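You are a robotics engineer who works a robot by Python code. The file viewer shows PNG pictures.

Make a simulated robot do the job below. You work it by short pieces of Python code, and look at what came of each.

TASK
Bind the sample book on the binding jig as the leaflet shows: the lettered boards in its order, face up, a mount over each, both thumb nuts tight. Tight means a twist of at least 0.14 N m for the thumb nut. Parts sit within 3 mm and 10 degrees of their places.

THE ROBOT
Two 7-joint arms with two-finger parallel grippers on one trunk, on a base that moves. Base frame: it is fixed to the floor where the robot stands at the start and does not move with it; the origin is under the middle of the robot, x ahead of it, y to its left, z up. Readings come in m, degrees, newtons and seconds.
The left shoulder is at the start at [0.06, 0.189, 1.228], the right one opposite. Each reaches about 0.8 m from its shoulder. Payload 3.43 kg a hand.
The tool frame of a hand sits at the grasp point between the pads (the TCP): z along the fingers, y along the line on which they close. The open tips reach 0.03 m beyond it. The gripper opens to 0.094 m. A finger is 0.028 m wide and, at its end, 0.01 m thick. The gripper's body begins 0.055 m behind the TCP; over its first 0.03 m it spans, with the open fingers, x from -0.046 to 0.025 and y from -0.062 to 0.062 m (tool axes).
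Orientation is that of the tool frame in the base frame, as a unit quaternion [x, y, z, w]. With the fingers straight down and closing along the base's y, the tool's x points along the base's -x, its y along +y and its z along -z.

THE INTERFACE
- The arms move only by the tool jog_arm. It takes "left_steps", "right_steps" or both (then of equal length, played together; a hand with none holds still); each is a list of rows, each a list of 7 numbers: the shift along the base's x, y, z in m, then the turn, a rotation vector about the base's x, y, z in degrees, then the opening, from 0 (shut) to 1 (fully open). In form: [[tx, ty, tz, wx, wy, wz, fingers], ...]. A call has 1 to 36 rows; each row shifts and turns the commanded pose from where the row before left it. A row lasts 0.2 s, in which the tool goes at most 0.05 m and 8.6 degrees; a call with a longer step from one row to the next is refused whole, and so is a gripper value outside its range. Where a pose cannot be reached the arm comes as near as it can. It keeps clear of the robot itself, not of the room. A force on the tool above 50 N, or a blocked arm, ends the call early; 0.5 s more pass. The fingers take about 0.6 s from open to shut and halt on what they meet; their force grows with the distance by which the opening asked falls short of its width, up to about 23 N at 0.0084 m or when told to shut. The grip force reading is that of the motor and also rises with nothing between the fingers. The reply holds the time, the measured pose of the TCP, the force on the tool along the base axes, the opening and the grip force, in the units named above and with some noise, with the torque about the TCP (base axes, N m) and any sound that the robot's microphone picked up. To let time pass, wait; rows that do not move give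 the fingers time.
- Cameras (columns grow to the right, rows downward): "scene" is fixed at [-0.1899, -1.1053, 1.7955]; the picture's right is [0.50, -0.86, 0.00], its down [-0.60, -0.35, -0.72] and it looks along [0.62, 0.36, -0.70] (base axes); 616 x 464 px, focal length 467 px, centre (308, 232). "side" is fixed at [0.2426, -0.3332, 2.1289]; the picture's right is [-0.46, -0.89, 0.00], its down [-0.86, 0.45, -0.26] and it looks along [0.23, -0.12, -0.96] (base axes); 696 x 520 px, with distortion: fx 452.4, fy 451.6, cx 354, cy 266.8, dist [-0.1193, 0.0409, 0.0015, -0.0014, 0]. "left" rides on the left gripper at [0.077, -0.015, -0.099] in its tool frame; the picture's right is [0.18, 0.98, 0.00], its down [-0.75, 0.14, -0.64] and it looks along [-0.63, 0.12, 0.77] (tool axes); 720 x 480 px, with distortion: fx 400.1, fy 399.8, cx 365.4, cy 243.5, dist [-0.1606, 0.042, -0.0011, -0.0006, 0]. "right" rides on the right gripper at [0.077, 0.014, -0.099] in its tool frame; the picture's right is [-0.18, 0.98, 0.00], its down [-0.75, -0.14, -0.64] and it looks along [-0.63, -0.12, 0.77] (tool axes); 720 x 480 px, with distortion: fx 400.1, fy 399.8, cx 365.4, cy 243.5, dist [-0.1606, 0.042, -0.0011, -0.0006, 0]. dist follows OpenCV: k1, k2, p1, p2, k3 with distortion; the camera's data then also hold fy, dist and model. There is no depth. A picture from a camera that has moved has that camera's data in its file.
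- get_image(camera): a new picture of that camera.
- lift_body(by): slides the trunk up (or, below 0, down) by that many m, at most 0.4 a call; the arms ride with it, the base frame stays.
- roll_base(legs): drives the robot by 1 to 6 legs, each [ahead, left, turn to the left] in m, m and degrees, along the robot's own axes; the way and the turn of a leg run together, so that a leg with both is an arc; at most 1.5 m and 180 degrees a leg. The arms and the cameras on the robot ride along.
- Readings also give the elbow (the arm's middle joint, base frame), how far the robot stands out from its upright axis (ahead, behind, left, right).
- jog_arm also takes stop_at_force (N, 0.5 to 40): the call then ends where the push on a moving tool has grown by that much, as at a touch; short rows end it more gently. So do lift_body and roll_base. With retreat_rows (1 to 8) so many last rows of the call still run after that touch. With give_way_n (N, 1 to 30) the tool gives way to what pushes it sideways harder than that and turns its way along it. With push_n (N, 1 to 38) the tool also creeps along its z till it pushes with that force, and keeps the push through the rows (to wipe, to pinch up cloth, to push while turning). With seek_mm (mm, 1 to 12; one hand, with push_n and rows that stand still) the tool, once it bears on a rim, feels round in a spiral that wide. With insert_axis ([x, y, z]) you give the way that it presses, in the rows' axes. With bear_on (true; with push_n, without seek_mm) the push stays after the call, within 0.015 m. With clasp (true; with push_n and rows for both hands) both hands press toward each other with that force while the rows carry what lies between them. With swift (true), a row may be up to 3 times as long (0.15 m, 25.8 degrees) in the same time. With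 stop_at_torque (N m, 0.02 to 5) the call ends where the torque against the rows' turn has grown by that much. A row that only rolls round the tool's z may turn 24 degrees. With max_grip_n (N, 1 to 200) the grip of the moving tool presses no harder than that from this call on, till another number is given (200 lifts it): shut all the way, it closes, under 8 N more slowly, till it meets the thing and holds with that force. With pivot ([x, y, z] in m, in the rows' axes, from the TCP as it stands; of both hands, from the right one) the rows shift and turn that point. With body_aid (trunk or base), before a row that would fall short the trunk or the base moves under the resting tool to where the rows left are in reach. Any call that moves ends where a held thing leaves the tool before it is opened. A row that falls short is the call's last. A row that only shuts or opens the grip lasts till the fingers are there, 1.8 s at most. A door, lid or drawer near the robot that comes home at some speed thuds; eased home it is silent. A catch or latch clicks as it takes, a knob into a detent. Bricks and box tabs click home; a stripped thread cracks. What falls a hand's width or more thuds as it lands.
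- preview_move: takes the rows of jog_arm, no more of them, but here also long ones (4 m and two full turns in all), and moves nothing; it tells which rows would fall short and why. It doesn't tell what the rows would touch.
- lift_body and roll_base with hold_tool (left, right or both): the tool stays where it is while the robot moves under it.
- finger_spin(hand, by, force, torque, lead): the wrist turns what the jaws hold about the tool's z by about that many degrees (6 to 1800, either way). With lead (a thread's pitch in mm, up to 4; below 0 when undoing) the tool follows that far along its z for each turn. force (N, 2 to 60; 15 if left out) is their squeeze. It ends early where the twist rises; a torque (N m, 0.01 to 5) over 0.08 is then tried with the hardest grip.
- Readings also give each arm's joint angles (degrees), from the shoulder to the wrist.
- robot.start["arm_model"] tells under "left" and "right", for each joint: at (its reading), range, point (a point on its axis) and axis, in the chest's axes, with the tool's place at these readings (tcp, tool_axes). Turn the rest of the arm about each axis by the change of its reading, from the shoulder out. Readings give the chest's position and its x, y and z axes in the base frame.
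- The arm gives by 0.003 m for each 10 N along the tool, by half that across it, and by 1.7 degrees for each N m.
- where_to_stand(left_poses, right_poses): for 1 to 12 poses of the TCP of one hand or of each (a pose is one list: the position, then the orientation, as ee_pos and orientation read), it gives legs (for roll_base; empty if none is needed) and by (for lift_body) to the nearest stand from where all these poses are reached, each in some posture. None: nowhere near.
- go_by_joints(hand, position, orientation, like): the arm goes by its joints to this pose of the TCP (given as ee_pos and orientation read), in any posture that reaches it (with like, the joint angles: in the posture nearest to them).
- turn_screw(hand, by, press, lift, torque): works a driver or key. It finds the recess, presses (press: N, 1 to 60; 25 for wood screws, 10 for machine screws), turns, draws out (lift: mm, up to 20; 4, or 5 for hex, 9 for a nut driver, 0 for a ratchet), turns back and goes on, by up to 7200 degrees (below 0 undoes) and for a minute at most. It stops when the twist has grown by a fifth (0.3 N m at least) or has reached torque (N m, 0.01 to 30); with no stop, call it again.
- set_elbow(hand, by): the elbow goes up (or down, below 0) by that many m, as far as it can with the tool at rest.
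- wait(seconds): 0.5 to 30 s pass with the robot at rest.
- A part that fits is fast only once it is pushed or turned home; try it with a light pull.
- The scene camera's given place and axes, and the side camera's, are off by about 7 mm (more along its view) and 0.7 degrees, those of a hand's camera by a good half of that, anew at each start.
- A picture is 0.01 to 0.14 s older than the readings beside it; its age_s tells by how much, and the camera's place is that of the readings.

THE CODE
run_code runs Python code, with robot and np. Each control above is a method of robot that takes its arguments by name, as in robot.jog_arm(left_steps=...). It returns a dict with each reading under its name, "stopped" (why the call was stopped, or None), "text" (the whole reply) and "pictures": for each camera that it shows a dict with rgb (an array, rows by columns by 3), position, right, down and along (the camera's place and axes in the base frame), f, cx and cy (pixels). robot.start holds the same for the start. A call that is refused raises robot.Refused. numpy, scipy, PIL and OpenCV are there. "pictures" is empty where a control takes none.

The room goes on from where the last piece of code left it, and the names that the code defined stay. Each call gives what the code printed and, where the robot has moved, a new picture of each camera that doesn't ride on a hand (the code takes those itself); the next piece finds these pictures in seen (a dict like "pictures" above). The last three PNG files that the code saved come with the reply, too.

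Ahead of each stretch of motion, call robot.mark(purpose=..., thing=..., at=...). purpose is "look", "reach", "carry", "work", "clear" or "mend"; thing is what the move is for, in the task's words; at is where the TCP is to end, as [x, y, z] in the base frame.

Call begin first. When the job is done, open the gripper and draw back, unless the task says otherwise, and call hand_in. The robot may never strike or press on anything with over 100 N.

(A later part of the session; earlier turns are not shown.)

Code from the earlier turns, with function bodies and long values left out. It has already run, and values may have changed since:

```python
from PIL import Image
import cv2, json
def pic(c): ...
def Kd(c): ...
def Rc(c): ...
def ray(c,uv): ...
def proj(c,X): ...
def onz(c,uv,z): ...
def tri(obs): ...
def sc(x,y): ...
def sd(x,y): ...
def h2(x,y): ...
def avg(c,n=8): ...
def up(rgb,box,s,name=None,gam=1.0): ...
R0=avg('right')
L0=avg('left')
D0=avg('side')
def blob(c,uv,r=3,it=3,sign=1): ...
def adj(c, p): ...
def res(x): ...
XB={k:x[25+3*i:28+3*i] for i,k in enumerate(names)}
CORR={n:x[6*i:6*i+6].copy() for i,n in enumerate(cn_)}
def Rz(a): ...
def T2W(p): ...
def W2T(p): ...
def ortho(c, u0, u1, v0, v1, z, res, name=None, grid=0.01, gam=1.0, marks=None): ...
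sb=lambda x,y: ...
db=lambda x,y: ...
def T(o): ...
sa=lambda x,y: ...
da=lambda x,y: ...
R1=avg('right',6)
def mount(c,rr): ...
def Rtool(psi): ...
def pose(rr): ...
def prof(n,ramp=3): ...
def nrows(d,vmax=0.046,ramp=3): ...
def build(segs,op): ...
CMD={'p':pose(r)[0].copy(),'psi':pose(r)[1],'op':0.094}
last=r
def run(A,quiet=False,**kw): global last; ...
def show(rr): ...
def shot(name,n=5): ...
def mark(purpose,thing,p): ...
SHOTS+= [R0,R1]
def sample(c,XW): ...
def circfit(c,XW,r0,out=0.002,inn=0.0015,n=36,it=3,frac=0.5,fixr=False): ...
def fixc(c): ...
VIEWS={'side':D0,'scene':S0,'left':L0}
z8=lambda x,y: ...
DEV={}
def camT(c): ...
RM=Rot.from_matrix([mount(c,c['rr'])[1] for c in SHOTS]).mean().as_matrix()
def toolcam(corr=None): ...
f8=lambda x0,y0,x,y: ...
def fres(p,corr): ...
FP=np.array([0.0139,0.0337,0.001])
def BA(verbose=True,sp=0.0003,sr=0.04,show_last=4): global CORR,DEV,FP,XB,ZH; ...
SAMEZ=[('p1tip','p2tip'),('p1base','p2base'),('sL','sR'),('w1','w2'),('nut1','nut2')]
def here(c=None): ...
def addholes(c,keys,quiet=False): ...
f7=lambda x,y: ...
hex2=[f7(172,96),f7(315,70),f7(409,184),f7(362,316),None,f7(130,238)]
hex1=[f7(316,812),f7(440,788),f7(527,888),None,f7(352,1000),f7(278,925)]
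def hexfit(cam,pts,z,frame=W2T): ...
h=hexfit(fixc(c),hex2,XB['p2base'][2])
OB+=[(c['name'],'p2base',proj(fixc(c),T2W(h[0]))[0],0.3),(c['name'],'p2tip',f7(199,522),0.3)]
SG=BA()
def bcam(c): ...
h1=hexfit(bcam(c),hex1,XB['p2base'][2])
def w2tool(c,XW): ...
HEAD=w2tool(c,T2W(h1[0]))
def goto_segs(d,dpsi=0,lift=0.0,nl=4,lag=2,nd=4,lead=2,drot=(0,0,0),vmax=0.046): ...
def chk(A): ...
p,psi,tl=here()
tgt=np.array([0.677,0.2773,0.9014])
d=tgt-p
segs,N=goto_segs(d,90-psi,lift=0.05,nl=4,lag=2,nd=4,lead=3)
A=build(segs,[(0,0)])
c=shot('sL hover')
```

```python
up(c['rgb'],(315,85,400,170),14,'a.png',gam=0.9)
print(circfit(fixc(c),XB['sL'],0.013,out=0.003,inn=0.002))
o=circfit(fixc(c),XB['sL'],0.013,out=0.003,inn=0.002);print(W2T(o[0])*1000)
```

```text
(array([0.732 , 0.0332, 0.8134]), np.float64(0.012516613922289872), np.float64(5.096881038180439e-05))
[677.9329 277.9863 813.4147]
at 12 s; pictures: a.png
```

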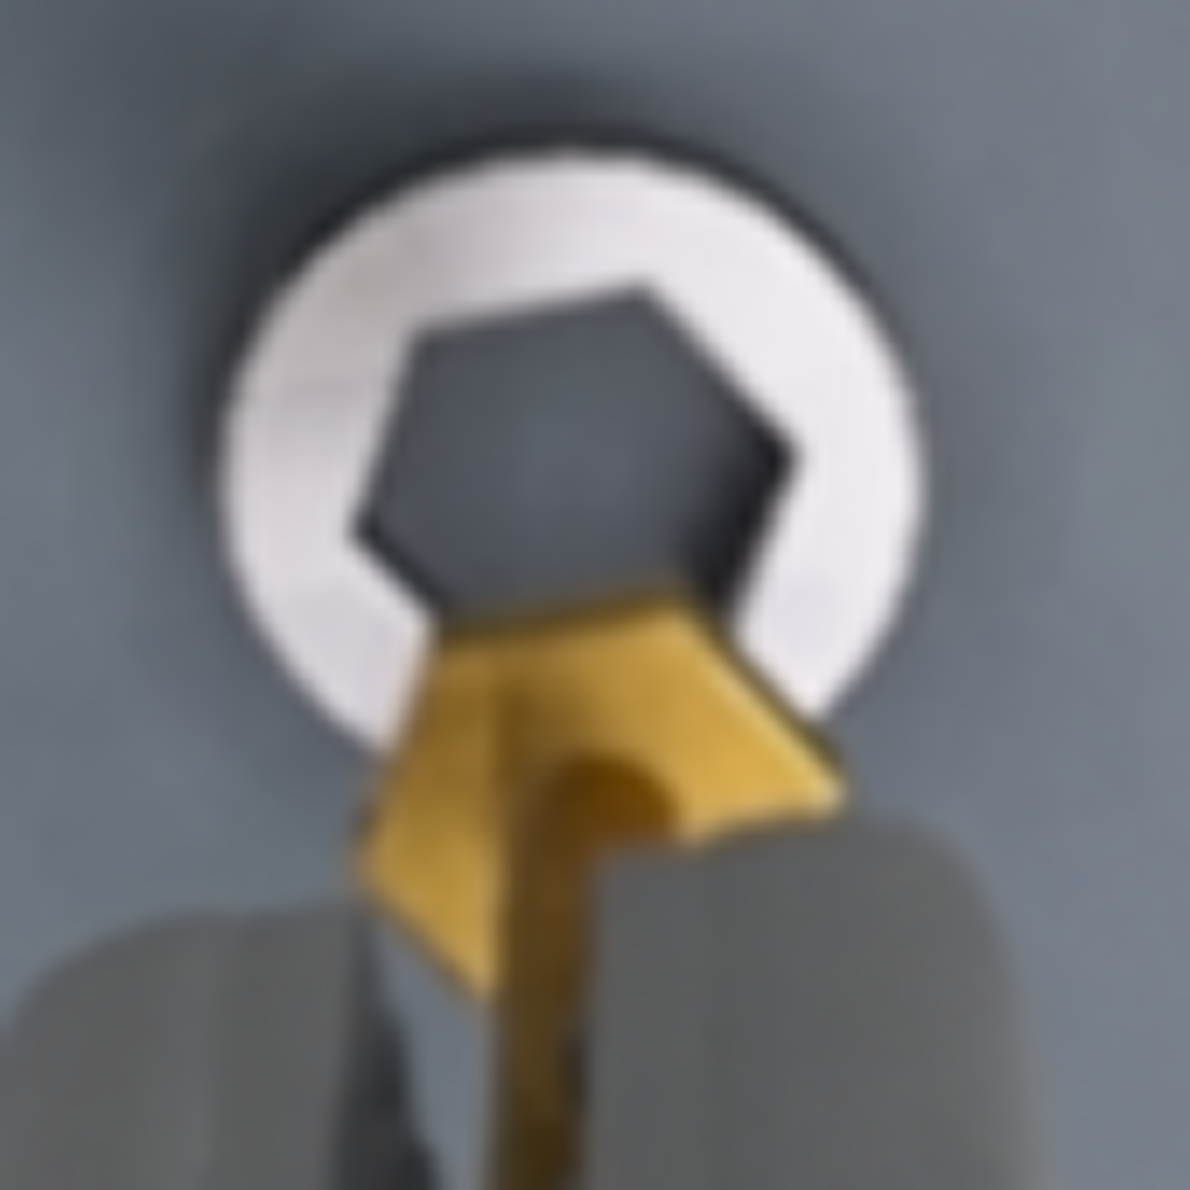

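```python
VIEWS[c['name']]=c
f14=lambda x,y:np.array((315+x/14-.5,85+y/14-.5))
hexS=[f14(411,331),f14(647,283),f14(806,449),None,None,f14(349,537)]
OB.append((c['name'],'sL',proj(fixc(c),o[0])[0],0.25))
OB=[ob for ob in OB if not(ob[1] in('sL','sR') and ob[0] in('side','R0'))]
for vn,cc in(('side',adj(D0,CORR['side'])),('R0',bcam(R0)),('left',adj(L0,CORR['left'])),('R1',bcam(R1))):
    for k in('sL','sR'):
        if (vn,k)==('left','sL'): continue
        oo=circfit(cc,XB[k],0.0125,out=0.004,inn=0.002,frac=0.9,fixr=True)
        print(vn,k,W2T(oo[0])*1000,oo[2]*1000)
        if vn in('side','R0'): OB.append((vn,k,proj(cc,oo[0])[0],0.3))
OB+=[(c['name'],'jigFL',np.array(h2(998,343)),0.6),('R1','jigFL',np.array(h2(1288,413)),0.6),
(c['name'],'barLB',np.array(h2(845,246)),0.5),(c['name'],'barLF',np.array(h2(884,239)),0.5),('R1','barLB',np.array(h2(1213,419)),0.5),('R1','barLF',np.array(h2(1228,410)),0.5)]
SAMEZ+=[('barLB','barLF')]
SG=BA()
for k in('sL','sR','barLB','barLF','jigFL','p1tip','p1base','trayFR'): print(k,W2T(XB[k])*1000,SG[k]*1000)
hs=hexfit(bcam(c),hexS,XB['sL'][2]);print('socket',hs)
hexH=[f14(438,648),f14(683,601),f14(853,797),None,f14(490,1010),f14(352,868)]
hh=hexfit(toolcam(),hexH,0.0621,frame=lambda X:X);print('head tool',hh)
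print('socket in tool',w2tool(c,T2W(hs[0]))*1000, hexfit(toolcam(),hexS,w2tool(c,T2W(hs[0]))[2],frame=lambda X:X))
```

```text
side sL [677.2005 277.6671 813.4147] 0.37017199853903604
side sR [678.6105 193.2796 813.415 ] 0.3316582021262917
R0 sL [677.9956 278.2599 813.4147] 0.448841559990561
R0 sR [679.3855 193.9077 813.415 ] 0.39221990093477566
left sR [679.4455 193.1122 813.415 ] 0.525544462524361
R1 sL [677.2847 277.0515 813.4147] 1.0018314564069313
R1 sR [679.1762 193.9891 813.415 ] 0.7502670988222271
cost 31.7 n 150 zh 0.8161 +- 0.0018 finger [13.697  31.92    0.8871]
right [ 4.07  1.1  -5.03] [-0.011  0.092 -0.091] +- [0.18 1.15 1.41] [0.07 0.06 0.05]
  R1 [ 0.11 -0.02  0.2 ] [-0.01 -0.02  0.  ] rms 0.13
  p1 hover [ 0.1  -0.15 -0.04] [ 0.01 -0.01 -0.01] rms 0.09
  p1 grip [-0.48  0.38 -0.27] [0.   0.06 0.  ] rms 0.08
  sL hover [-0.04 -0.05 -0.03] [ 0.  0. -0.] rms 0.13
sL [677.8146 277.7374 813.2632] [0.4608 0.5536 2.0241]
sR [679.0534 193.4484 813.264 ] [0.874  0.7779 2.0251]
barLB [644.7766 284.9168 813.3375] [0.462  0.9125 2.4207]
barLF [634.6994 284.6502 813.3394] [0.433  0.937  2.4206]
jigFL [602.4761 325.1452 805.1792] [0.4919 1.0096 2.272 ]
p1tip [ 572.6122 -240.3676  862.4562] [0.4449 0.506  2.013 ]
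p1base [ 572.6089 -240.3784  808.9591] [0.4475 0.506  2.1817]
trayFR [ 533.6502 -489.4501  803.2359] [0.9956 1.3463 2.9859]
socket (array([0.6777, 0.2778, 0.8133]), np.float64(0.008433535603331968), np.float64(1.6858573844440983), np.float64(0.000138564579401602))
head tool (array([ 0.0005, -0.    ,  0.0621]), np.float64(0.007991331119233277), np.float64(-27.150580137384537), np.float64(0.0007699504996363065))
socket in tool [ 0.863  -1.1226 88.8229] (array([ 0.0009, -0.0011,  0.0888]), np.float64(0.008432603133205164), np.float64(28.68268600393631), np.float64(0.00014016353660428068))
at 12 s; pictures: none, as the robot has not moved
```

```python
def tortho(c,x0,x1,y0,y1,z,res,name=None,gam=1.0,polys=()):
    # tool-frame ortho: up = +x(tool, camera side), right = +y
    xs=np.arange(x1,x0,-res);ys=np.arange(y0,y1,res);Y,X=np.meshgrid(ys,xs)
    tc=toolcam();tc['rgb']=c['rgb']
    a=sample(tc,np.c_[X.ravel(),Y.ravel(),np.full(X.size,z)]).reshape(X.shape+(3,))
    a=np.ascontiguousarray((np.clip(a/255,0,1)**gam*255).astype(np.uint8))
    for P_,col in polys:
        q=np.round(np.c_[(P_[:,1]-y0)/res,(x1-P_[:,0])/res]*16).astype(np.int32); cv2.polylines(a,[q],True,col,1,cv2.LINE_AA,4)
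    if name: Image.fromarray(a).save(name)
    return a
def hexp(cx,cy,R,a): an=np.radians(a+60*np.arange(6)); return np.c_[cx+R*np.cos(an),cy+R*np.sin(an)]
a=tortho(c,-0.012,0.014,-0.013,0.013,0.0621,0.00004,polys=[(hexp(0.0003,-0.0002,0.00808,31.5),(255,0,0))])
b=tortho(c,-0.012,0.014,-0.013,0.013,0.0888,0.00004,polys=[(hexp(0.00087,-0.0011,0.00843,28.7),(255,0,0))])
Image.fromarray(np.hstack([a,b])).save('a.png')
a=tortho(SHOTS[-2],-0.012,0.014,-0.013,0.013,0.0621,0.00004,'b.png',polys=[(hexp(0.0003,-0.0002,0.00808,31.5),(255,0,0))])
```

```text
at 12 s; pictures: a.png, b.png
```

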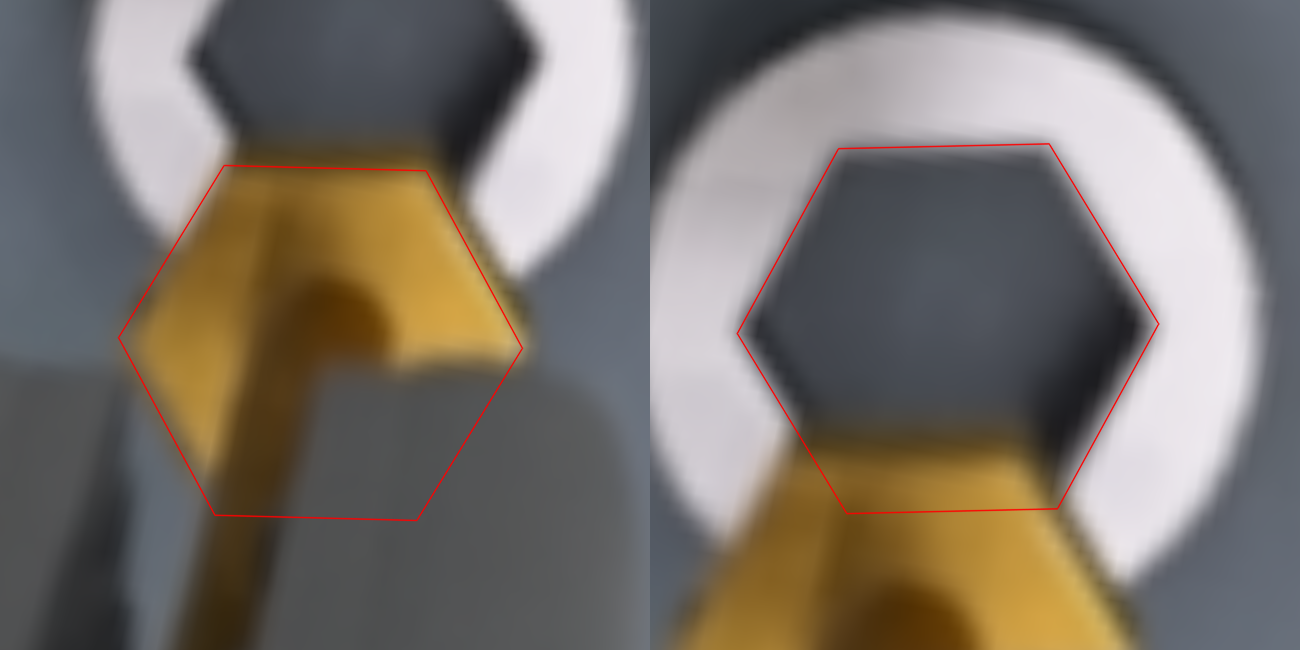

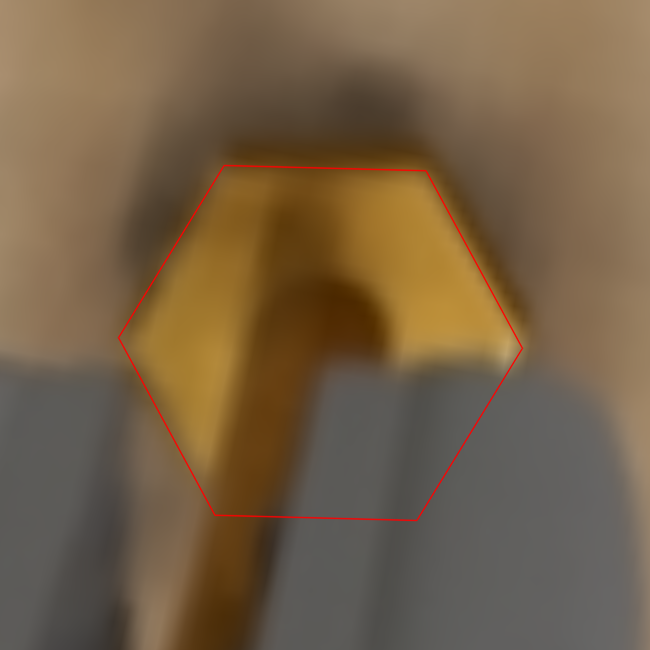

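```python
def tool2T(c,v):
    Rt=Rc(c)@RM.T; return W2T(Rt@np.array(v,float))
HEAD=np.array([0.00025,-0.0001,0.0621])
d=tool2T(c,np.array([0.00087,-0.0011,0.0888])-HEAD)+[0,0,0.0055]; print(d*1000)
A=build([(0,3,[d[0],d[1],0],2.3),(0,4,[0,0,d[2]],0)],[(0,0)])
run(A); c=shot('sL near'); print(camT(c))
def sock(c,k):
    o=circfit(fixc(c),XB[k],0.0125,out=0.003,inn=0.002,frac=0.9,fixr=True); return o
o=sock(c,'sL'); print(W2T(o[0])*1000,o[2]); st=w2tool(c,o[0]);print(st*1000)
def circ(cx,cy,R): an=np.linspace(0,2*np.pi,48); return np.c_[cx+R*np.cos(an),cy+R*np.sin(an)]
a=tortho(c,-0.012,0.016,-0.015,0.015,0.0621,0.000045,polys=[(hexp(0.00025,-0.0001,0.00808,31),(255,0,0))])
b=tortho(c,-0.012,0.016,-0.015,0.015,st[2],0.000045,polys=[(hexp(st[0],st[1],0.00843,31),(255,0,0)),(circ(st[0],st[1],0.0125),(255,0,0))])
Image.fromarray(np.hstack([a,b])).save('a.png')
```

```text
[  0.9999  -0.5689 -21.2011]
t 13.3 stop None | p [675.1323 278.802  880.8   ] psi 92.45 tilt [0.19 0.29] | cmd [679.36   278.4839 879.7806] 92.51 | F [ 0.5 -0.1  0.3] op 0.0046 gf 22.5
    ["right joints allow a turn about the tool's z of: [200.0, -130.0]"]
(array([0.6754, 0.2766, 0.8802]), np.float64(92.386989182288), array([0.1357, 0.2571]))
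[676.9441 277.3653 813.2632] 0.00010765431684167139
[-0.3737 -1.4504 66.9163]
at 13 s; pictures: scene, side, a.png
```

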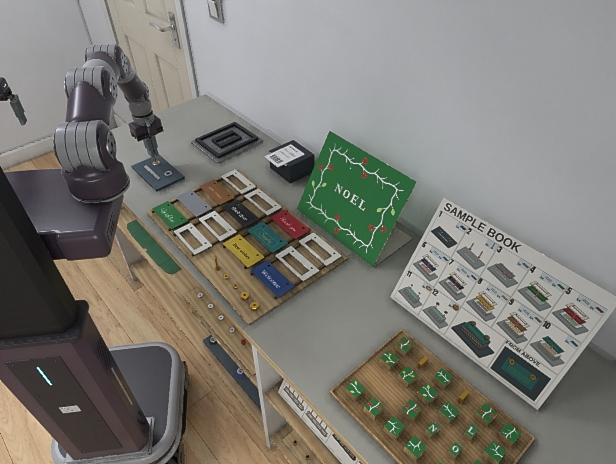

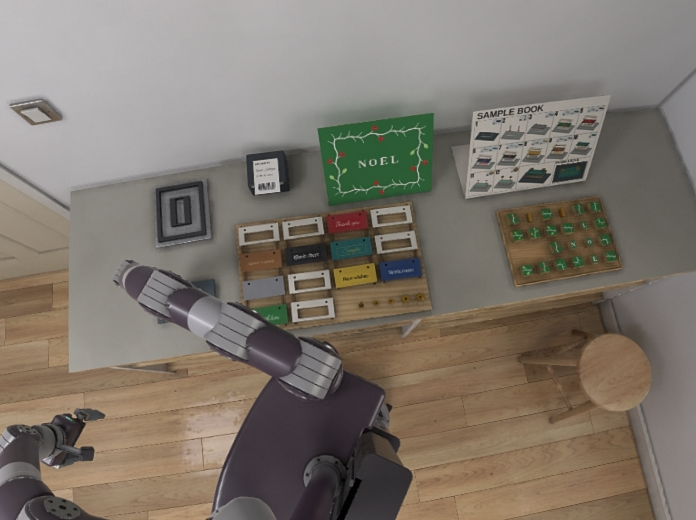

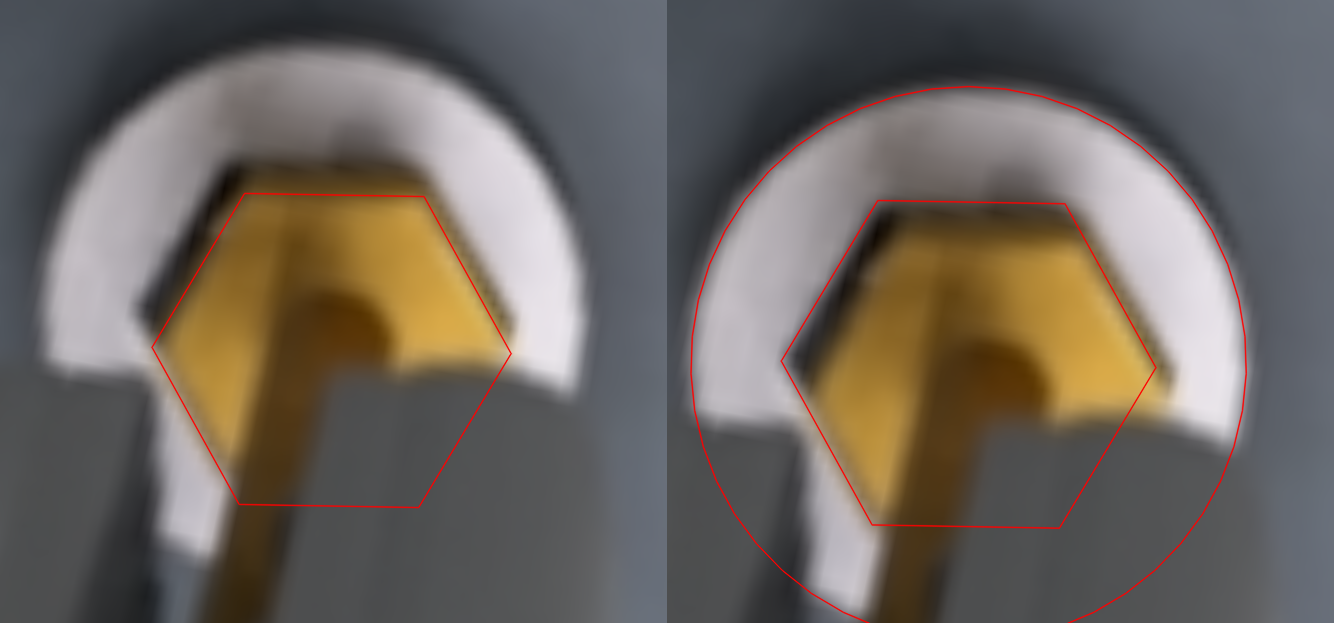

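```python
d=tool2T(c,st-HEAD); d[2]=-0.0005; print(d*1000)
A=build([(0,2,d,0)],[(0,0)])
run(A); c=shot('sL near2'); print(camT(c))
def showsock(c,k,ang=31):
    o=sock(c,k); st=w2tool(c,o[0]);print('socket W',W2T(o[0])*1000,o[2],'tool',st*1000,'off',tool2T(c,st-HEAD)*1000)
    a=tortho(c,-0.012,0.016,-0.015,0.015,HEAD[2],0.000045,polys=[(hexp(HEAD[0],HEAD[1],0.00808,ang),(255,0,0))])
    b=tortho(c,-0.012,0.016,-0.015,0.015,st[2],0.000045,polys=[(hexp(st[0],st[1],0.00843,ang),(255,0,0)),(circ(st[0],st[1],0.0125),(255,0,0))])
    Image.fromarray(np.hstack([a,b])).save('a.png'); return st
st=showsock(c,'sL')
```

```text
[ 1.3346  0.701  -0.5   ]
t 13.8 stop None | p [675.1927 278.9299 881.2   ] psi 92.45 tilt [0.19 0.29] | cmd [680.6946 279.1849 879.2806] 92.51 | F [-0.9  0.4 -0.3] op 0.0046 gf 22.9
    ["right joints allow a turn about the tool's z of: [200.0, -130.0]"]
(array([0.6755, 0.2767, 0.8805]), np.float64(92.37448851320347), array([0.1645, 0.2998]))
socket W [676.9385 277.141  813.2632] 0.00010632715389671376 tool [-0.0015 -1.2332 67.279 ] off [ 1.1367  0.3253 -5.1741]
at 14 s; pictures: scene, side, a.png
```

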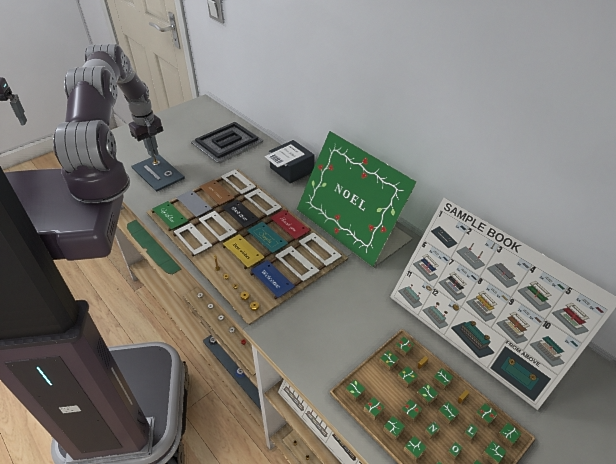

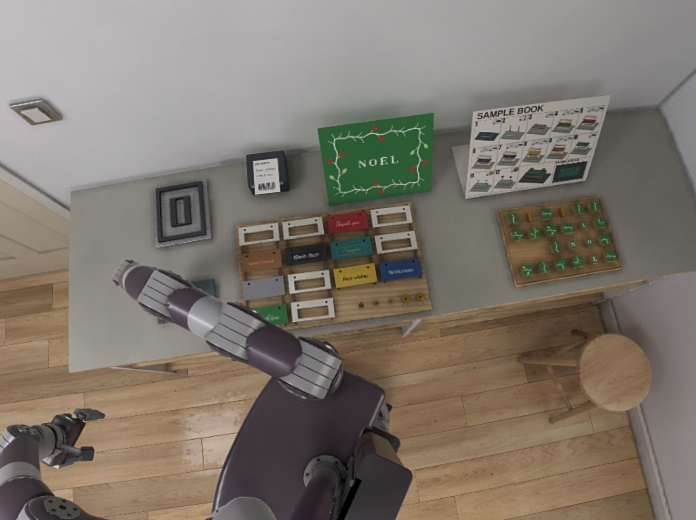

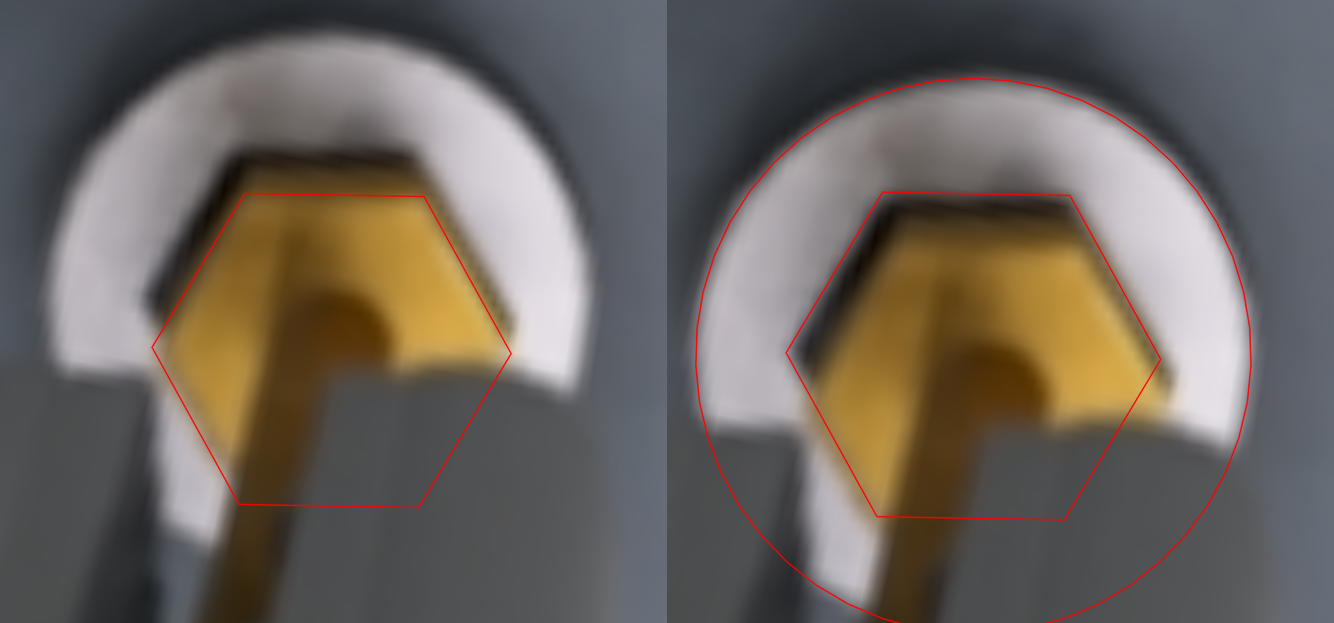

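```python
for s_ in SHOTS[-3:]: print(s_['name'],s_['rr']['right_joint angles'],s_['rr']['chest position'],s_['rr']['chest axes'][2],s_['rr']['robot x, y, heading'],s_['rr']['right_elbow'])
d=tool2T(c,st-HEAD); d[2]=-0.0005; print(d*1000)
A=build([(0,2,d,0)],[(0,0),(2,0)])
run(A); c=shot('sL near3'); print(camT(c)); st=showsock(c,'sL')
s_=c;print(s_['name'],s_['rr']['right_joint angles'],s_['rr']['chest position'],s_['rr']['chest axes'][2],s_['rr']['robot x, y, heading'],s_['rr']['right_elbow'])
```

```text
sL hover [0.9, 65.4, 13.5, 59.5, 0.1, 41.3, -34.3] [0.1563, -0.1571, 1.2252] [0.002, 0.0014, 1.0] [0.1538, -0.1581, 37.6] [0.5618, -0.089, 1.2865]
sL near [0.9, 68.3, 13.7, 57.7, 0.0, 39.8, -36.3] [0.1563, -0.1571, 1.2252] [0.002, 0.0014, 1.0] [0.1538, -0.1581, 37.6] [0.5626, -0.0893, 1.2694]
sL near2 [0.9, 68.3, 13.7, 57.7, 0.0, 39.8, -36.3] [0.1564, -0.1571, 1.2252] [0.002, 0.0014, 1.0] [0.1538, -0.1581, 37.6] [0.5626, -0.0893, 1.2694]
[ 1.1367  0.3253 -0.5   ]
t 14.5 stop None | p [678.7994 277.4596 879.4   ] psi 92.45 tilt [0.19 0.29] | cmd [681.8313 279.5102 878.7806] 92.51 | F [-0.2 -0.2  0.7] op 0.0046 gf 23.1
    ["right joints allow a turn about the tool's z of: [210.0, -130.0]"]
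(array([0.6799, 0.2782, 0.8794]), np.float64(92.34531517395418), array([0.2408, 0.2771]))
socket W [679.2614 278.218  813.2632] 0.00018034970827821972 tool [ 0.2718  0.9504 66.1537] off [-1.0316 -0.0452 -4.0583]
sL near3 [1.1, 68.8, 13.4, 57.1, 0.0, 40.1, -36.5] [0.1564, -0.1571, 1.2252] [0.0021, 0.0014, 1.0] [0.1538, -0.1581, 37.6] [0.5644, -0.0909, 1.2707]
at 15 s; pictures: scene, side, a.png
```

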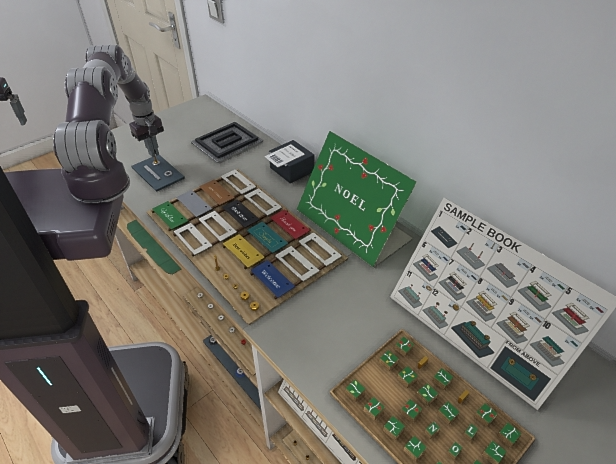

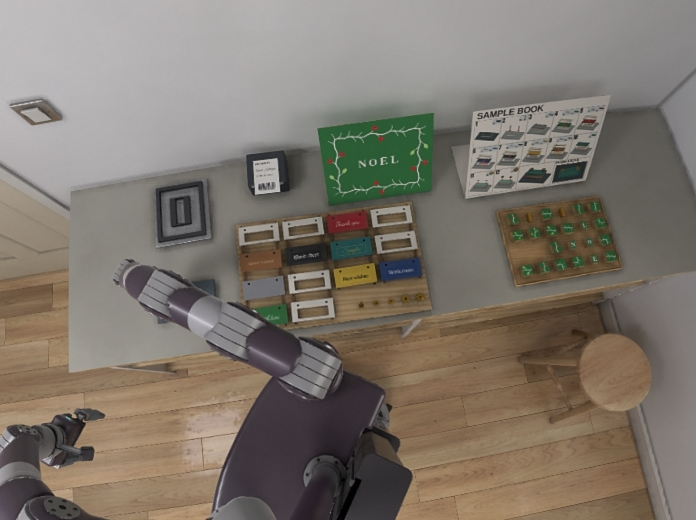

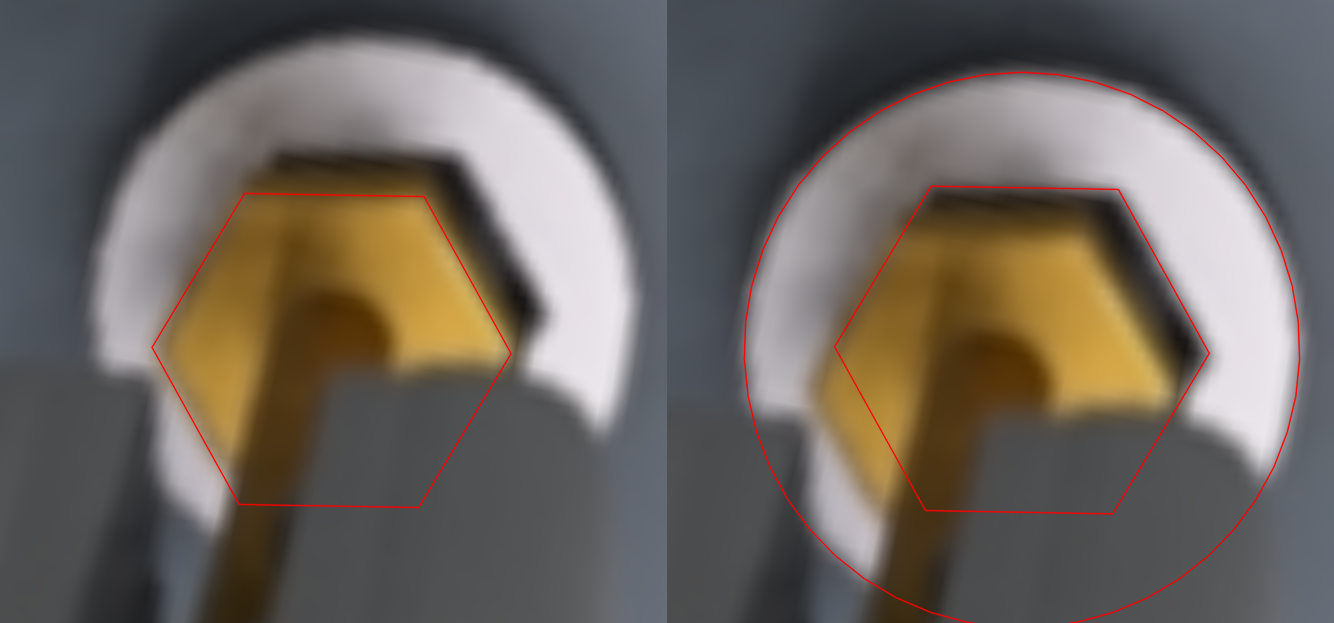

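```python
def rowsT(L,op):
    A=np.zeros((len(L),7))
    for i,l in enumerate(L):
        A[i,:3]=T2W(np.array(l[:3])/1000); A[i,5]=l[3] if len(l)>3 else 0; A[i,6]=op/0.094
    return A
A=rowsT([(-1.05,0,0),(0,0,-0.6),(0,0,-1),(0,0,-1),(0,0,-1),(0,0,-1),(0,0,-1)],0)
run(A,stop_at_force=4); c=shot('sL in'); print(camT(c)); st=showsock(c,'sL'); print(last['right_ft_torque'])
```

```text
t 16.1 stop None | p [677.7499 277.7211 876.2   ] psi 92.45 tilt [0.19 0.29] | cmd [680.7813 279.5102 873.1806] 92.51 | F [-0.1 -0.9  1.6] op 0.0046 gf 22.7
    ["right joints allow a turn about the tool's z of: [210.0, -130.0]"]
(array([0.6788, 0.2776, 0.8757]), np.float64(92.33441524703535), array([0.2374, 0.205 ]))
socket W [678.9211 277.7441 813.2632] 9.962830435772049e-05 tool [ 0.0557  0.1746 62.4588] off [-0.2808  0.1843 -0.3593]
[0.0, 0.0, 0.03]
at 16 s; pictures: scene, side, a.png
```

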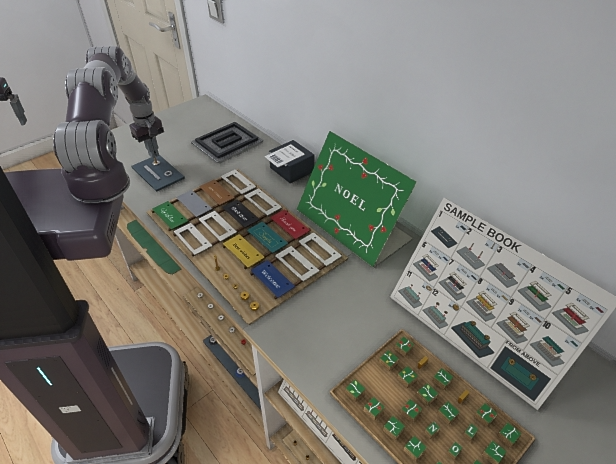

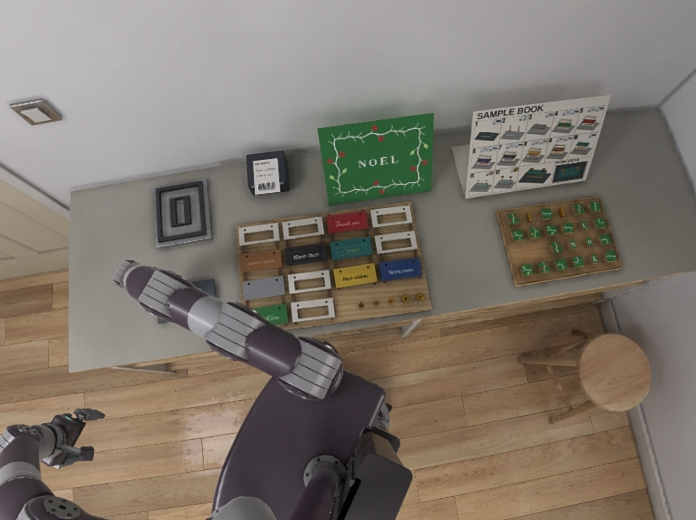

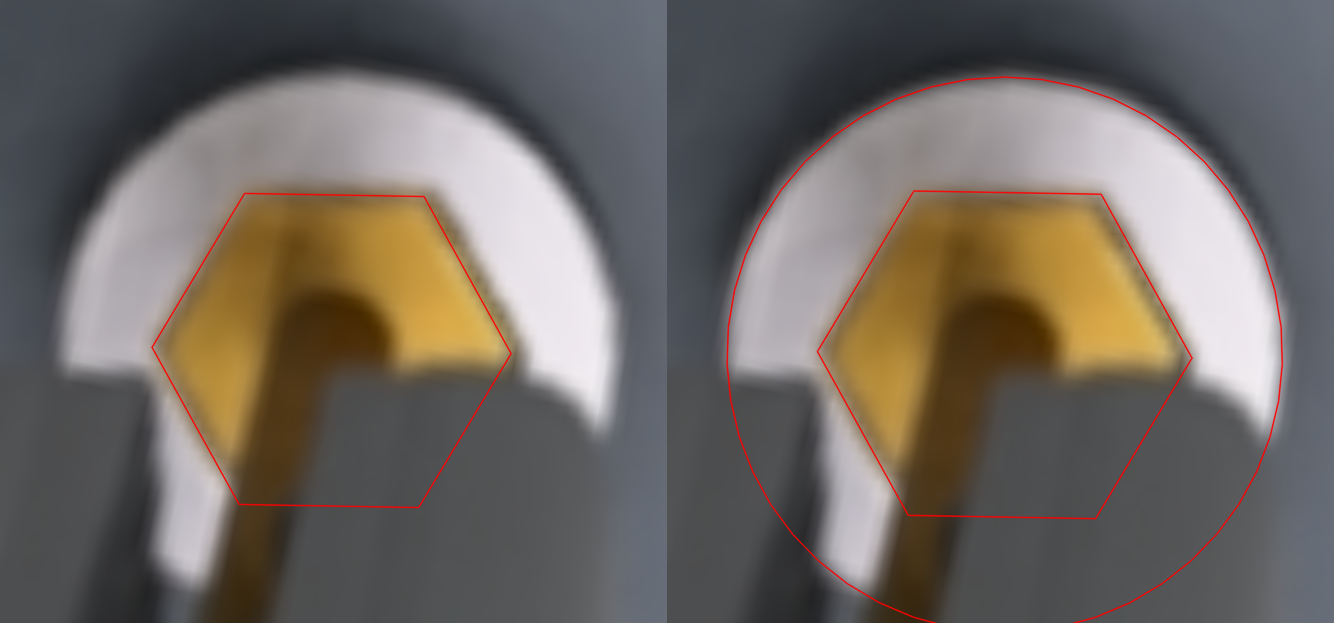

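```python
A=rowsT([(0,0,0),(0,0,0),(0,0,0)],0)
run(A); c=shot('sL in2'); print(camT(c)); st=showsock(c,'sL'); print(last['text'])
```

```text
t 16.8 stop None | p [677.6557 277.6874 876.2   ] psi 92.45 tilt [0.19 0.29] | cmd [680.7813 279.5102 873.1806] 92.51 | F [ 0.1 -0.2  1.7] op 0.0046 gf 23.1
    ["right joints allow a turn about the tool's z of: [210.0, -130.0]"]
(array([0.6788, 0.2775, 0.8757]), np.float64(92.34019839714685), array([0.2924, 0.2614]))
socket W [678.9308 277.7609 813.2632] 9.408239719962443e-05 tool [ 0.0378  0.1572 62.447 ] off [-0.2638  0.2031 -0.3474]
t: 16.8
left_ee_pos: [0.4279, 0.2694, 1.089]
left_orientation: [-0.32, 0.947, 0.0, -0.001]
left_ft_force: [0.0, 0.4, -1.3]
left_mean force: [-0.09, 0.04, 0.22]
left_ft_torque: [-0.01, 0.06, 0.0]
left_opening: 0.094
left_gripper_force: 0.0
left_joint angles: [-2.1, 28.8, 10.0, 97.3, -0.1, 43.9, 2.1]
left_elbow: [0.2525, 0.1459, 1.4666]
right_ee_pos: [0.7316, 0.033, 0.8762]
right_orientation: [-0.593, 0.805, 0.0, 0.003]
right_ft_force: [0.0, -0.2, 1.7]
right_mean force: [-0.23, -0.36, 1.72]
right_ft_torque: [-0.04, 0.0, 0.02]
right_opening: 0.0046
right_gripper_force: 23.1
right_joint angles: [1.1, 69.5, 13.5, 56.7, 0.0, 39.8, -36.4]
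right_elbow: [0.5662, -0.0886, 1.2648]
right joints allow a turn about the tool's z of: [210.0, -130.0]
trunk travel left (down, up): [-0.8, 0.19]
robot x, y, heading: [0.1538, -0.1581, 37.6]
stands out: [0.624, 0.233, 0.257, 0.256]
chest position: [0.1561, -0.1572, 1.2253]
chest axes: [[0.7947, 0.607, -0.0022], [-0.607, 0.7947, 0.0], [0.0018, 0.0013, 1.0]]
at 17 s; pictures: scene, side, a.png
```

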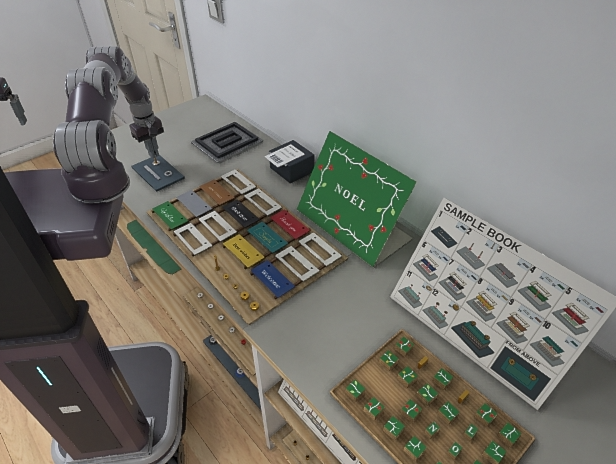

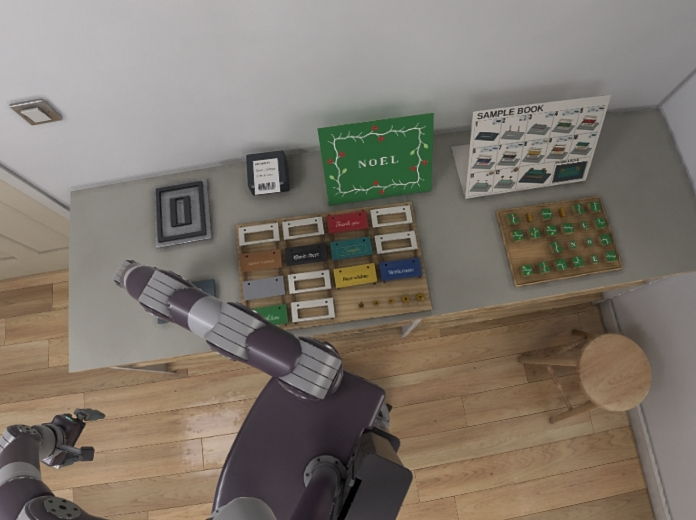

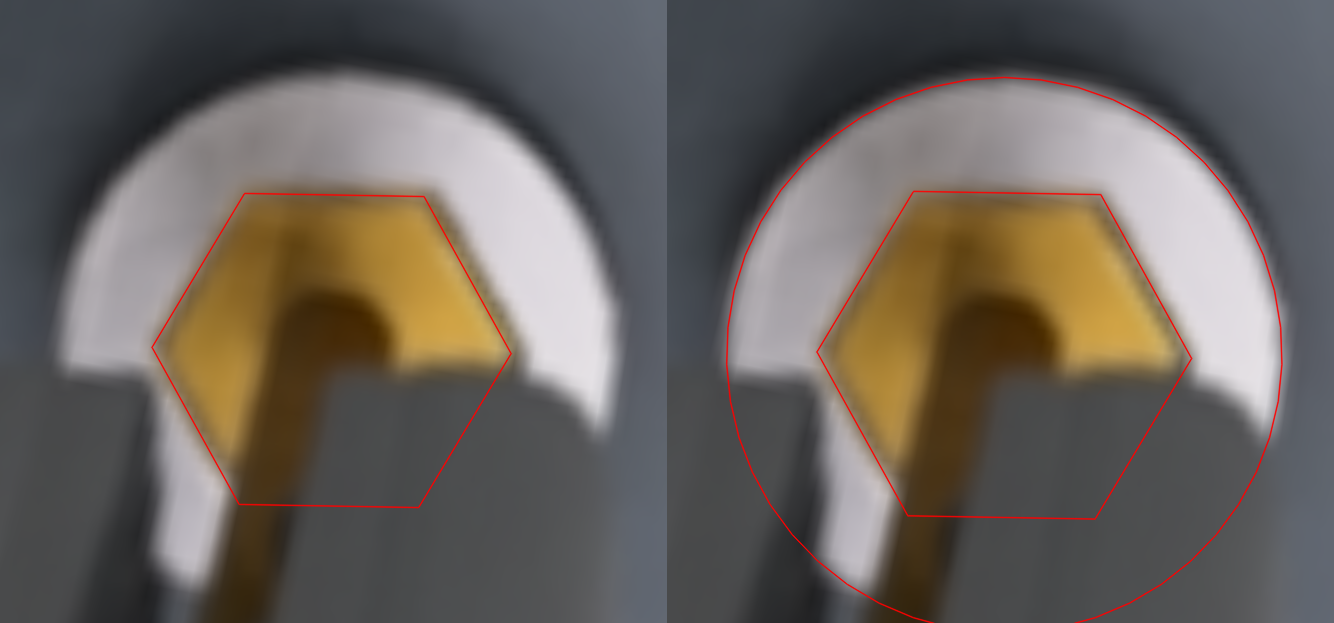

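```python
OFF=np.array([-0.0026,-0.0011,0.0006]); PSIOFF=-0.1
def delta(tgt,psi): return np.array(tgt)-OFF-CMD['p'], psi-PSIOFF-CMD['psi']
tgt=W2T(XB['p2tip'])+[0,0,-0.022+FP[1]]; d,dp=delta(tgt,90.0); print(tgt,d,dp)
mark('clear','first post',W2T(last['right_ee_pos'])+[0,0,0.04])
A=np.vstack([rowsT([(0,0,0)],0.018)]); run(A)
segs,N=goto_segs(d,dp,lift=0.042,nl=4,lag=3,nd=5,lead=2,drot=(-0.27,0.15,0))
A=build(segs,[(0,0.018),(N-1,0.018)]); chk(A); print(len(A),np.round(W2T(np.cumsum(A[:,:3],0))*1000)[[0,1,2,3,4,-6,-5,-4,-3,-2,-1]])
mark('reach','second post',tgt)
run(A); c=shot('p2 pre'); up(c['rgb'],(0,0,720,480),2,'a.png'); print(camT(c))
```

```text
[ 0.5727 -0.2847  0.8724] [-0.1055 -0.5631 -0.0014] -2.406705414344117
t 17.4 stop None | p [677.7696 278.2593 874.1   ] psi 92.45 tilt [0.19 0.29] | cmd [680.7813 279.5102 873.1806] 92.51 | F [-0.1  1.  -1. ] op 0.0175 gf 0.1
    ["right joints allow a turn about the tool's z of: [210.0, -130.0]"]
21 [[   0.    0.    4.]
 [   0.    0.   21.]
 [   0.    0.   38.]
 [  -1.   -8.   42.]
 [  -7.  -36.   42.]
 [ -99. -527.   42.]
 [-104. -555.   39.]
 [-106. -563.   28.]
 [-106. -563.   12.]
 [-106. -563.    1.]
 [-106. -563.   -1.]]
t 22.8 stop None | p [ 571.8121 -283.4341  873.1   ] psi 90.42 tilt [ 0.03 -0.16] | cmd [ 575.2633 -283.5733  871.7717] 90.10 | F [ 0.3 -0.1  0.1] op 0.0175 gf 0.0
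    ["right joints allow a turn about the tool's z of: [300.0, -40.0]"]
(array([ 0.572 , -0.2833,  0.8736]), np.float64(90.38226772902502), array([-0.1365, -0.1318]))
at 23 s; pictures: scene, side, a.png
```

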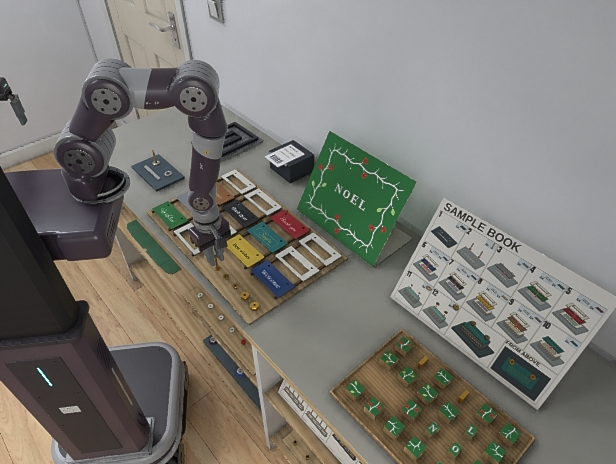

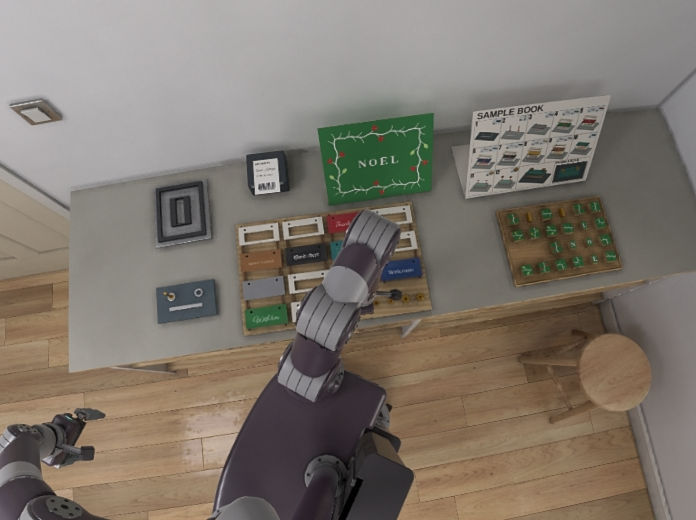

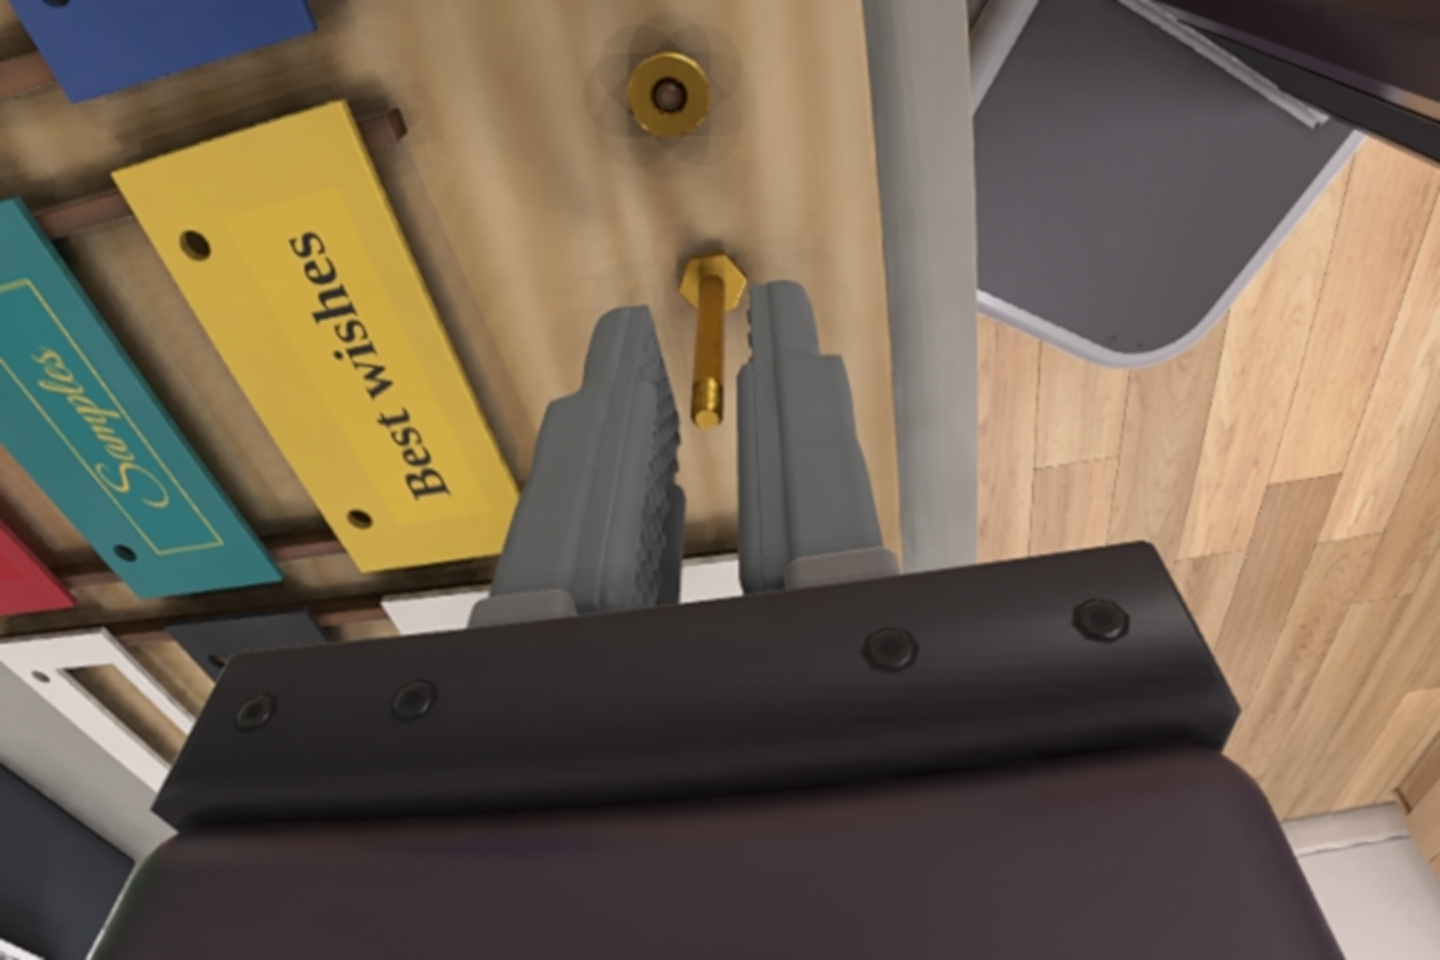

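```python
addholes(c,['yellow0','yellow1','teal0','m011'])
o=circfit(fixc(c),XB['w1'],0.008,out=0.002,inn=0.001,frac=0.7);print(W2T(o[0])*1000,o[1:])
OB.append((c['name'],'w1',proj(fixc(c),o[0])[0],0.3))
up(c['rgb'],(300,15,400,225),6,'a.png',gam=0.8)
A=rowsT([(0,0,0)],0); run(A); c2=shot('p2 grip')
a=tortho(c,-0.012,0.014,-0.013,0.013,0.0642,0.00004,polys=[(hexp(0.001,-0.0005,0.00808,31),(255,0,0))])
b=tortho(c2,-0.012,0.014,-0.013,0.013,0.0642,0.00004,polys=[(hexp(0.001,-0.0001,0.00808,31),(255,0,0))])
Image.fromarray(np.hstack([a,b])).save('b.png');print(camT(c2))
```

```text
True yellow0 [0.  1.1 0. ] 7.12 0.01
True yellow1 [-0.1  1.   0. ] 7.22 0.01
True teal0 [0.1 1.1 0. ] 7.19 0.12
True m011 [0.  0.8 0. ] 6.86 0.15
[ 572.8171 -327.2665  813.6179] (np.float64(0.008145369957948062), np.float64(0.00016101748448412844))
t 23.4 stop None | p [ 572.2155 -283.0772  873.2   ] psi 90.42 tilt [ 0.03 -0.16] | cmd [ 575.2633 -283.5733  871.7717] 90.10 | F [-0.6  0.5  0. ] op 0.0047 gf 23.4
    ["right joints allow a turn about the tool's z of: [300.0, -40.0]"]
(array([ 0.5734, -0.2837,  0.8724]), np.float64(90.44716995339631), array([-0.0819, -0.2135]))
at 23 s; pictures: scene, side, a.png, b.png
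```

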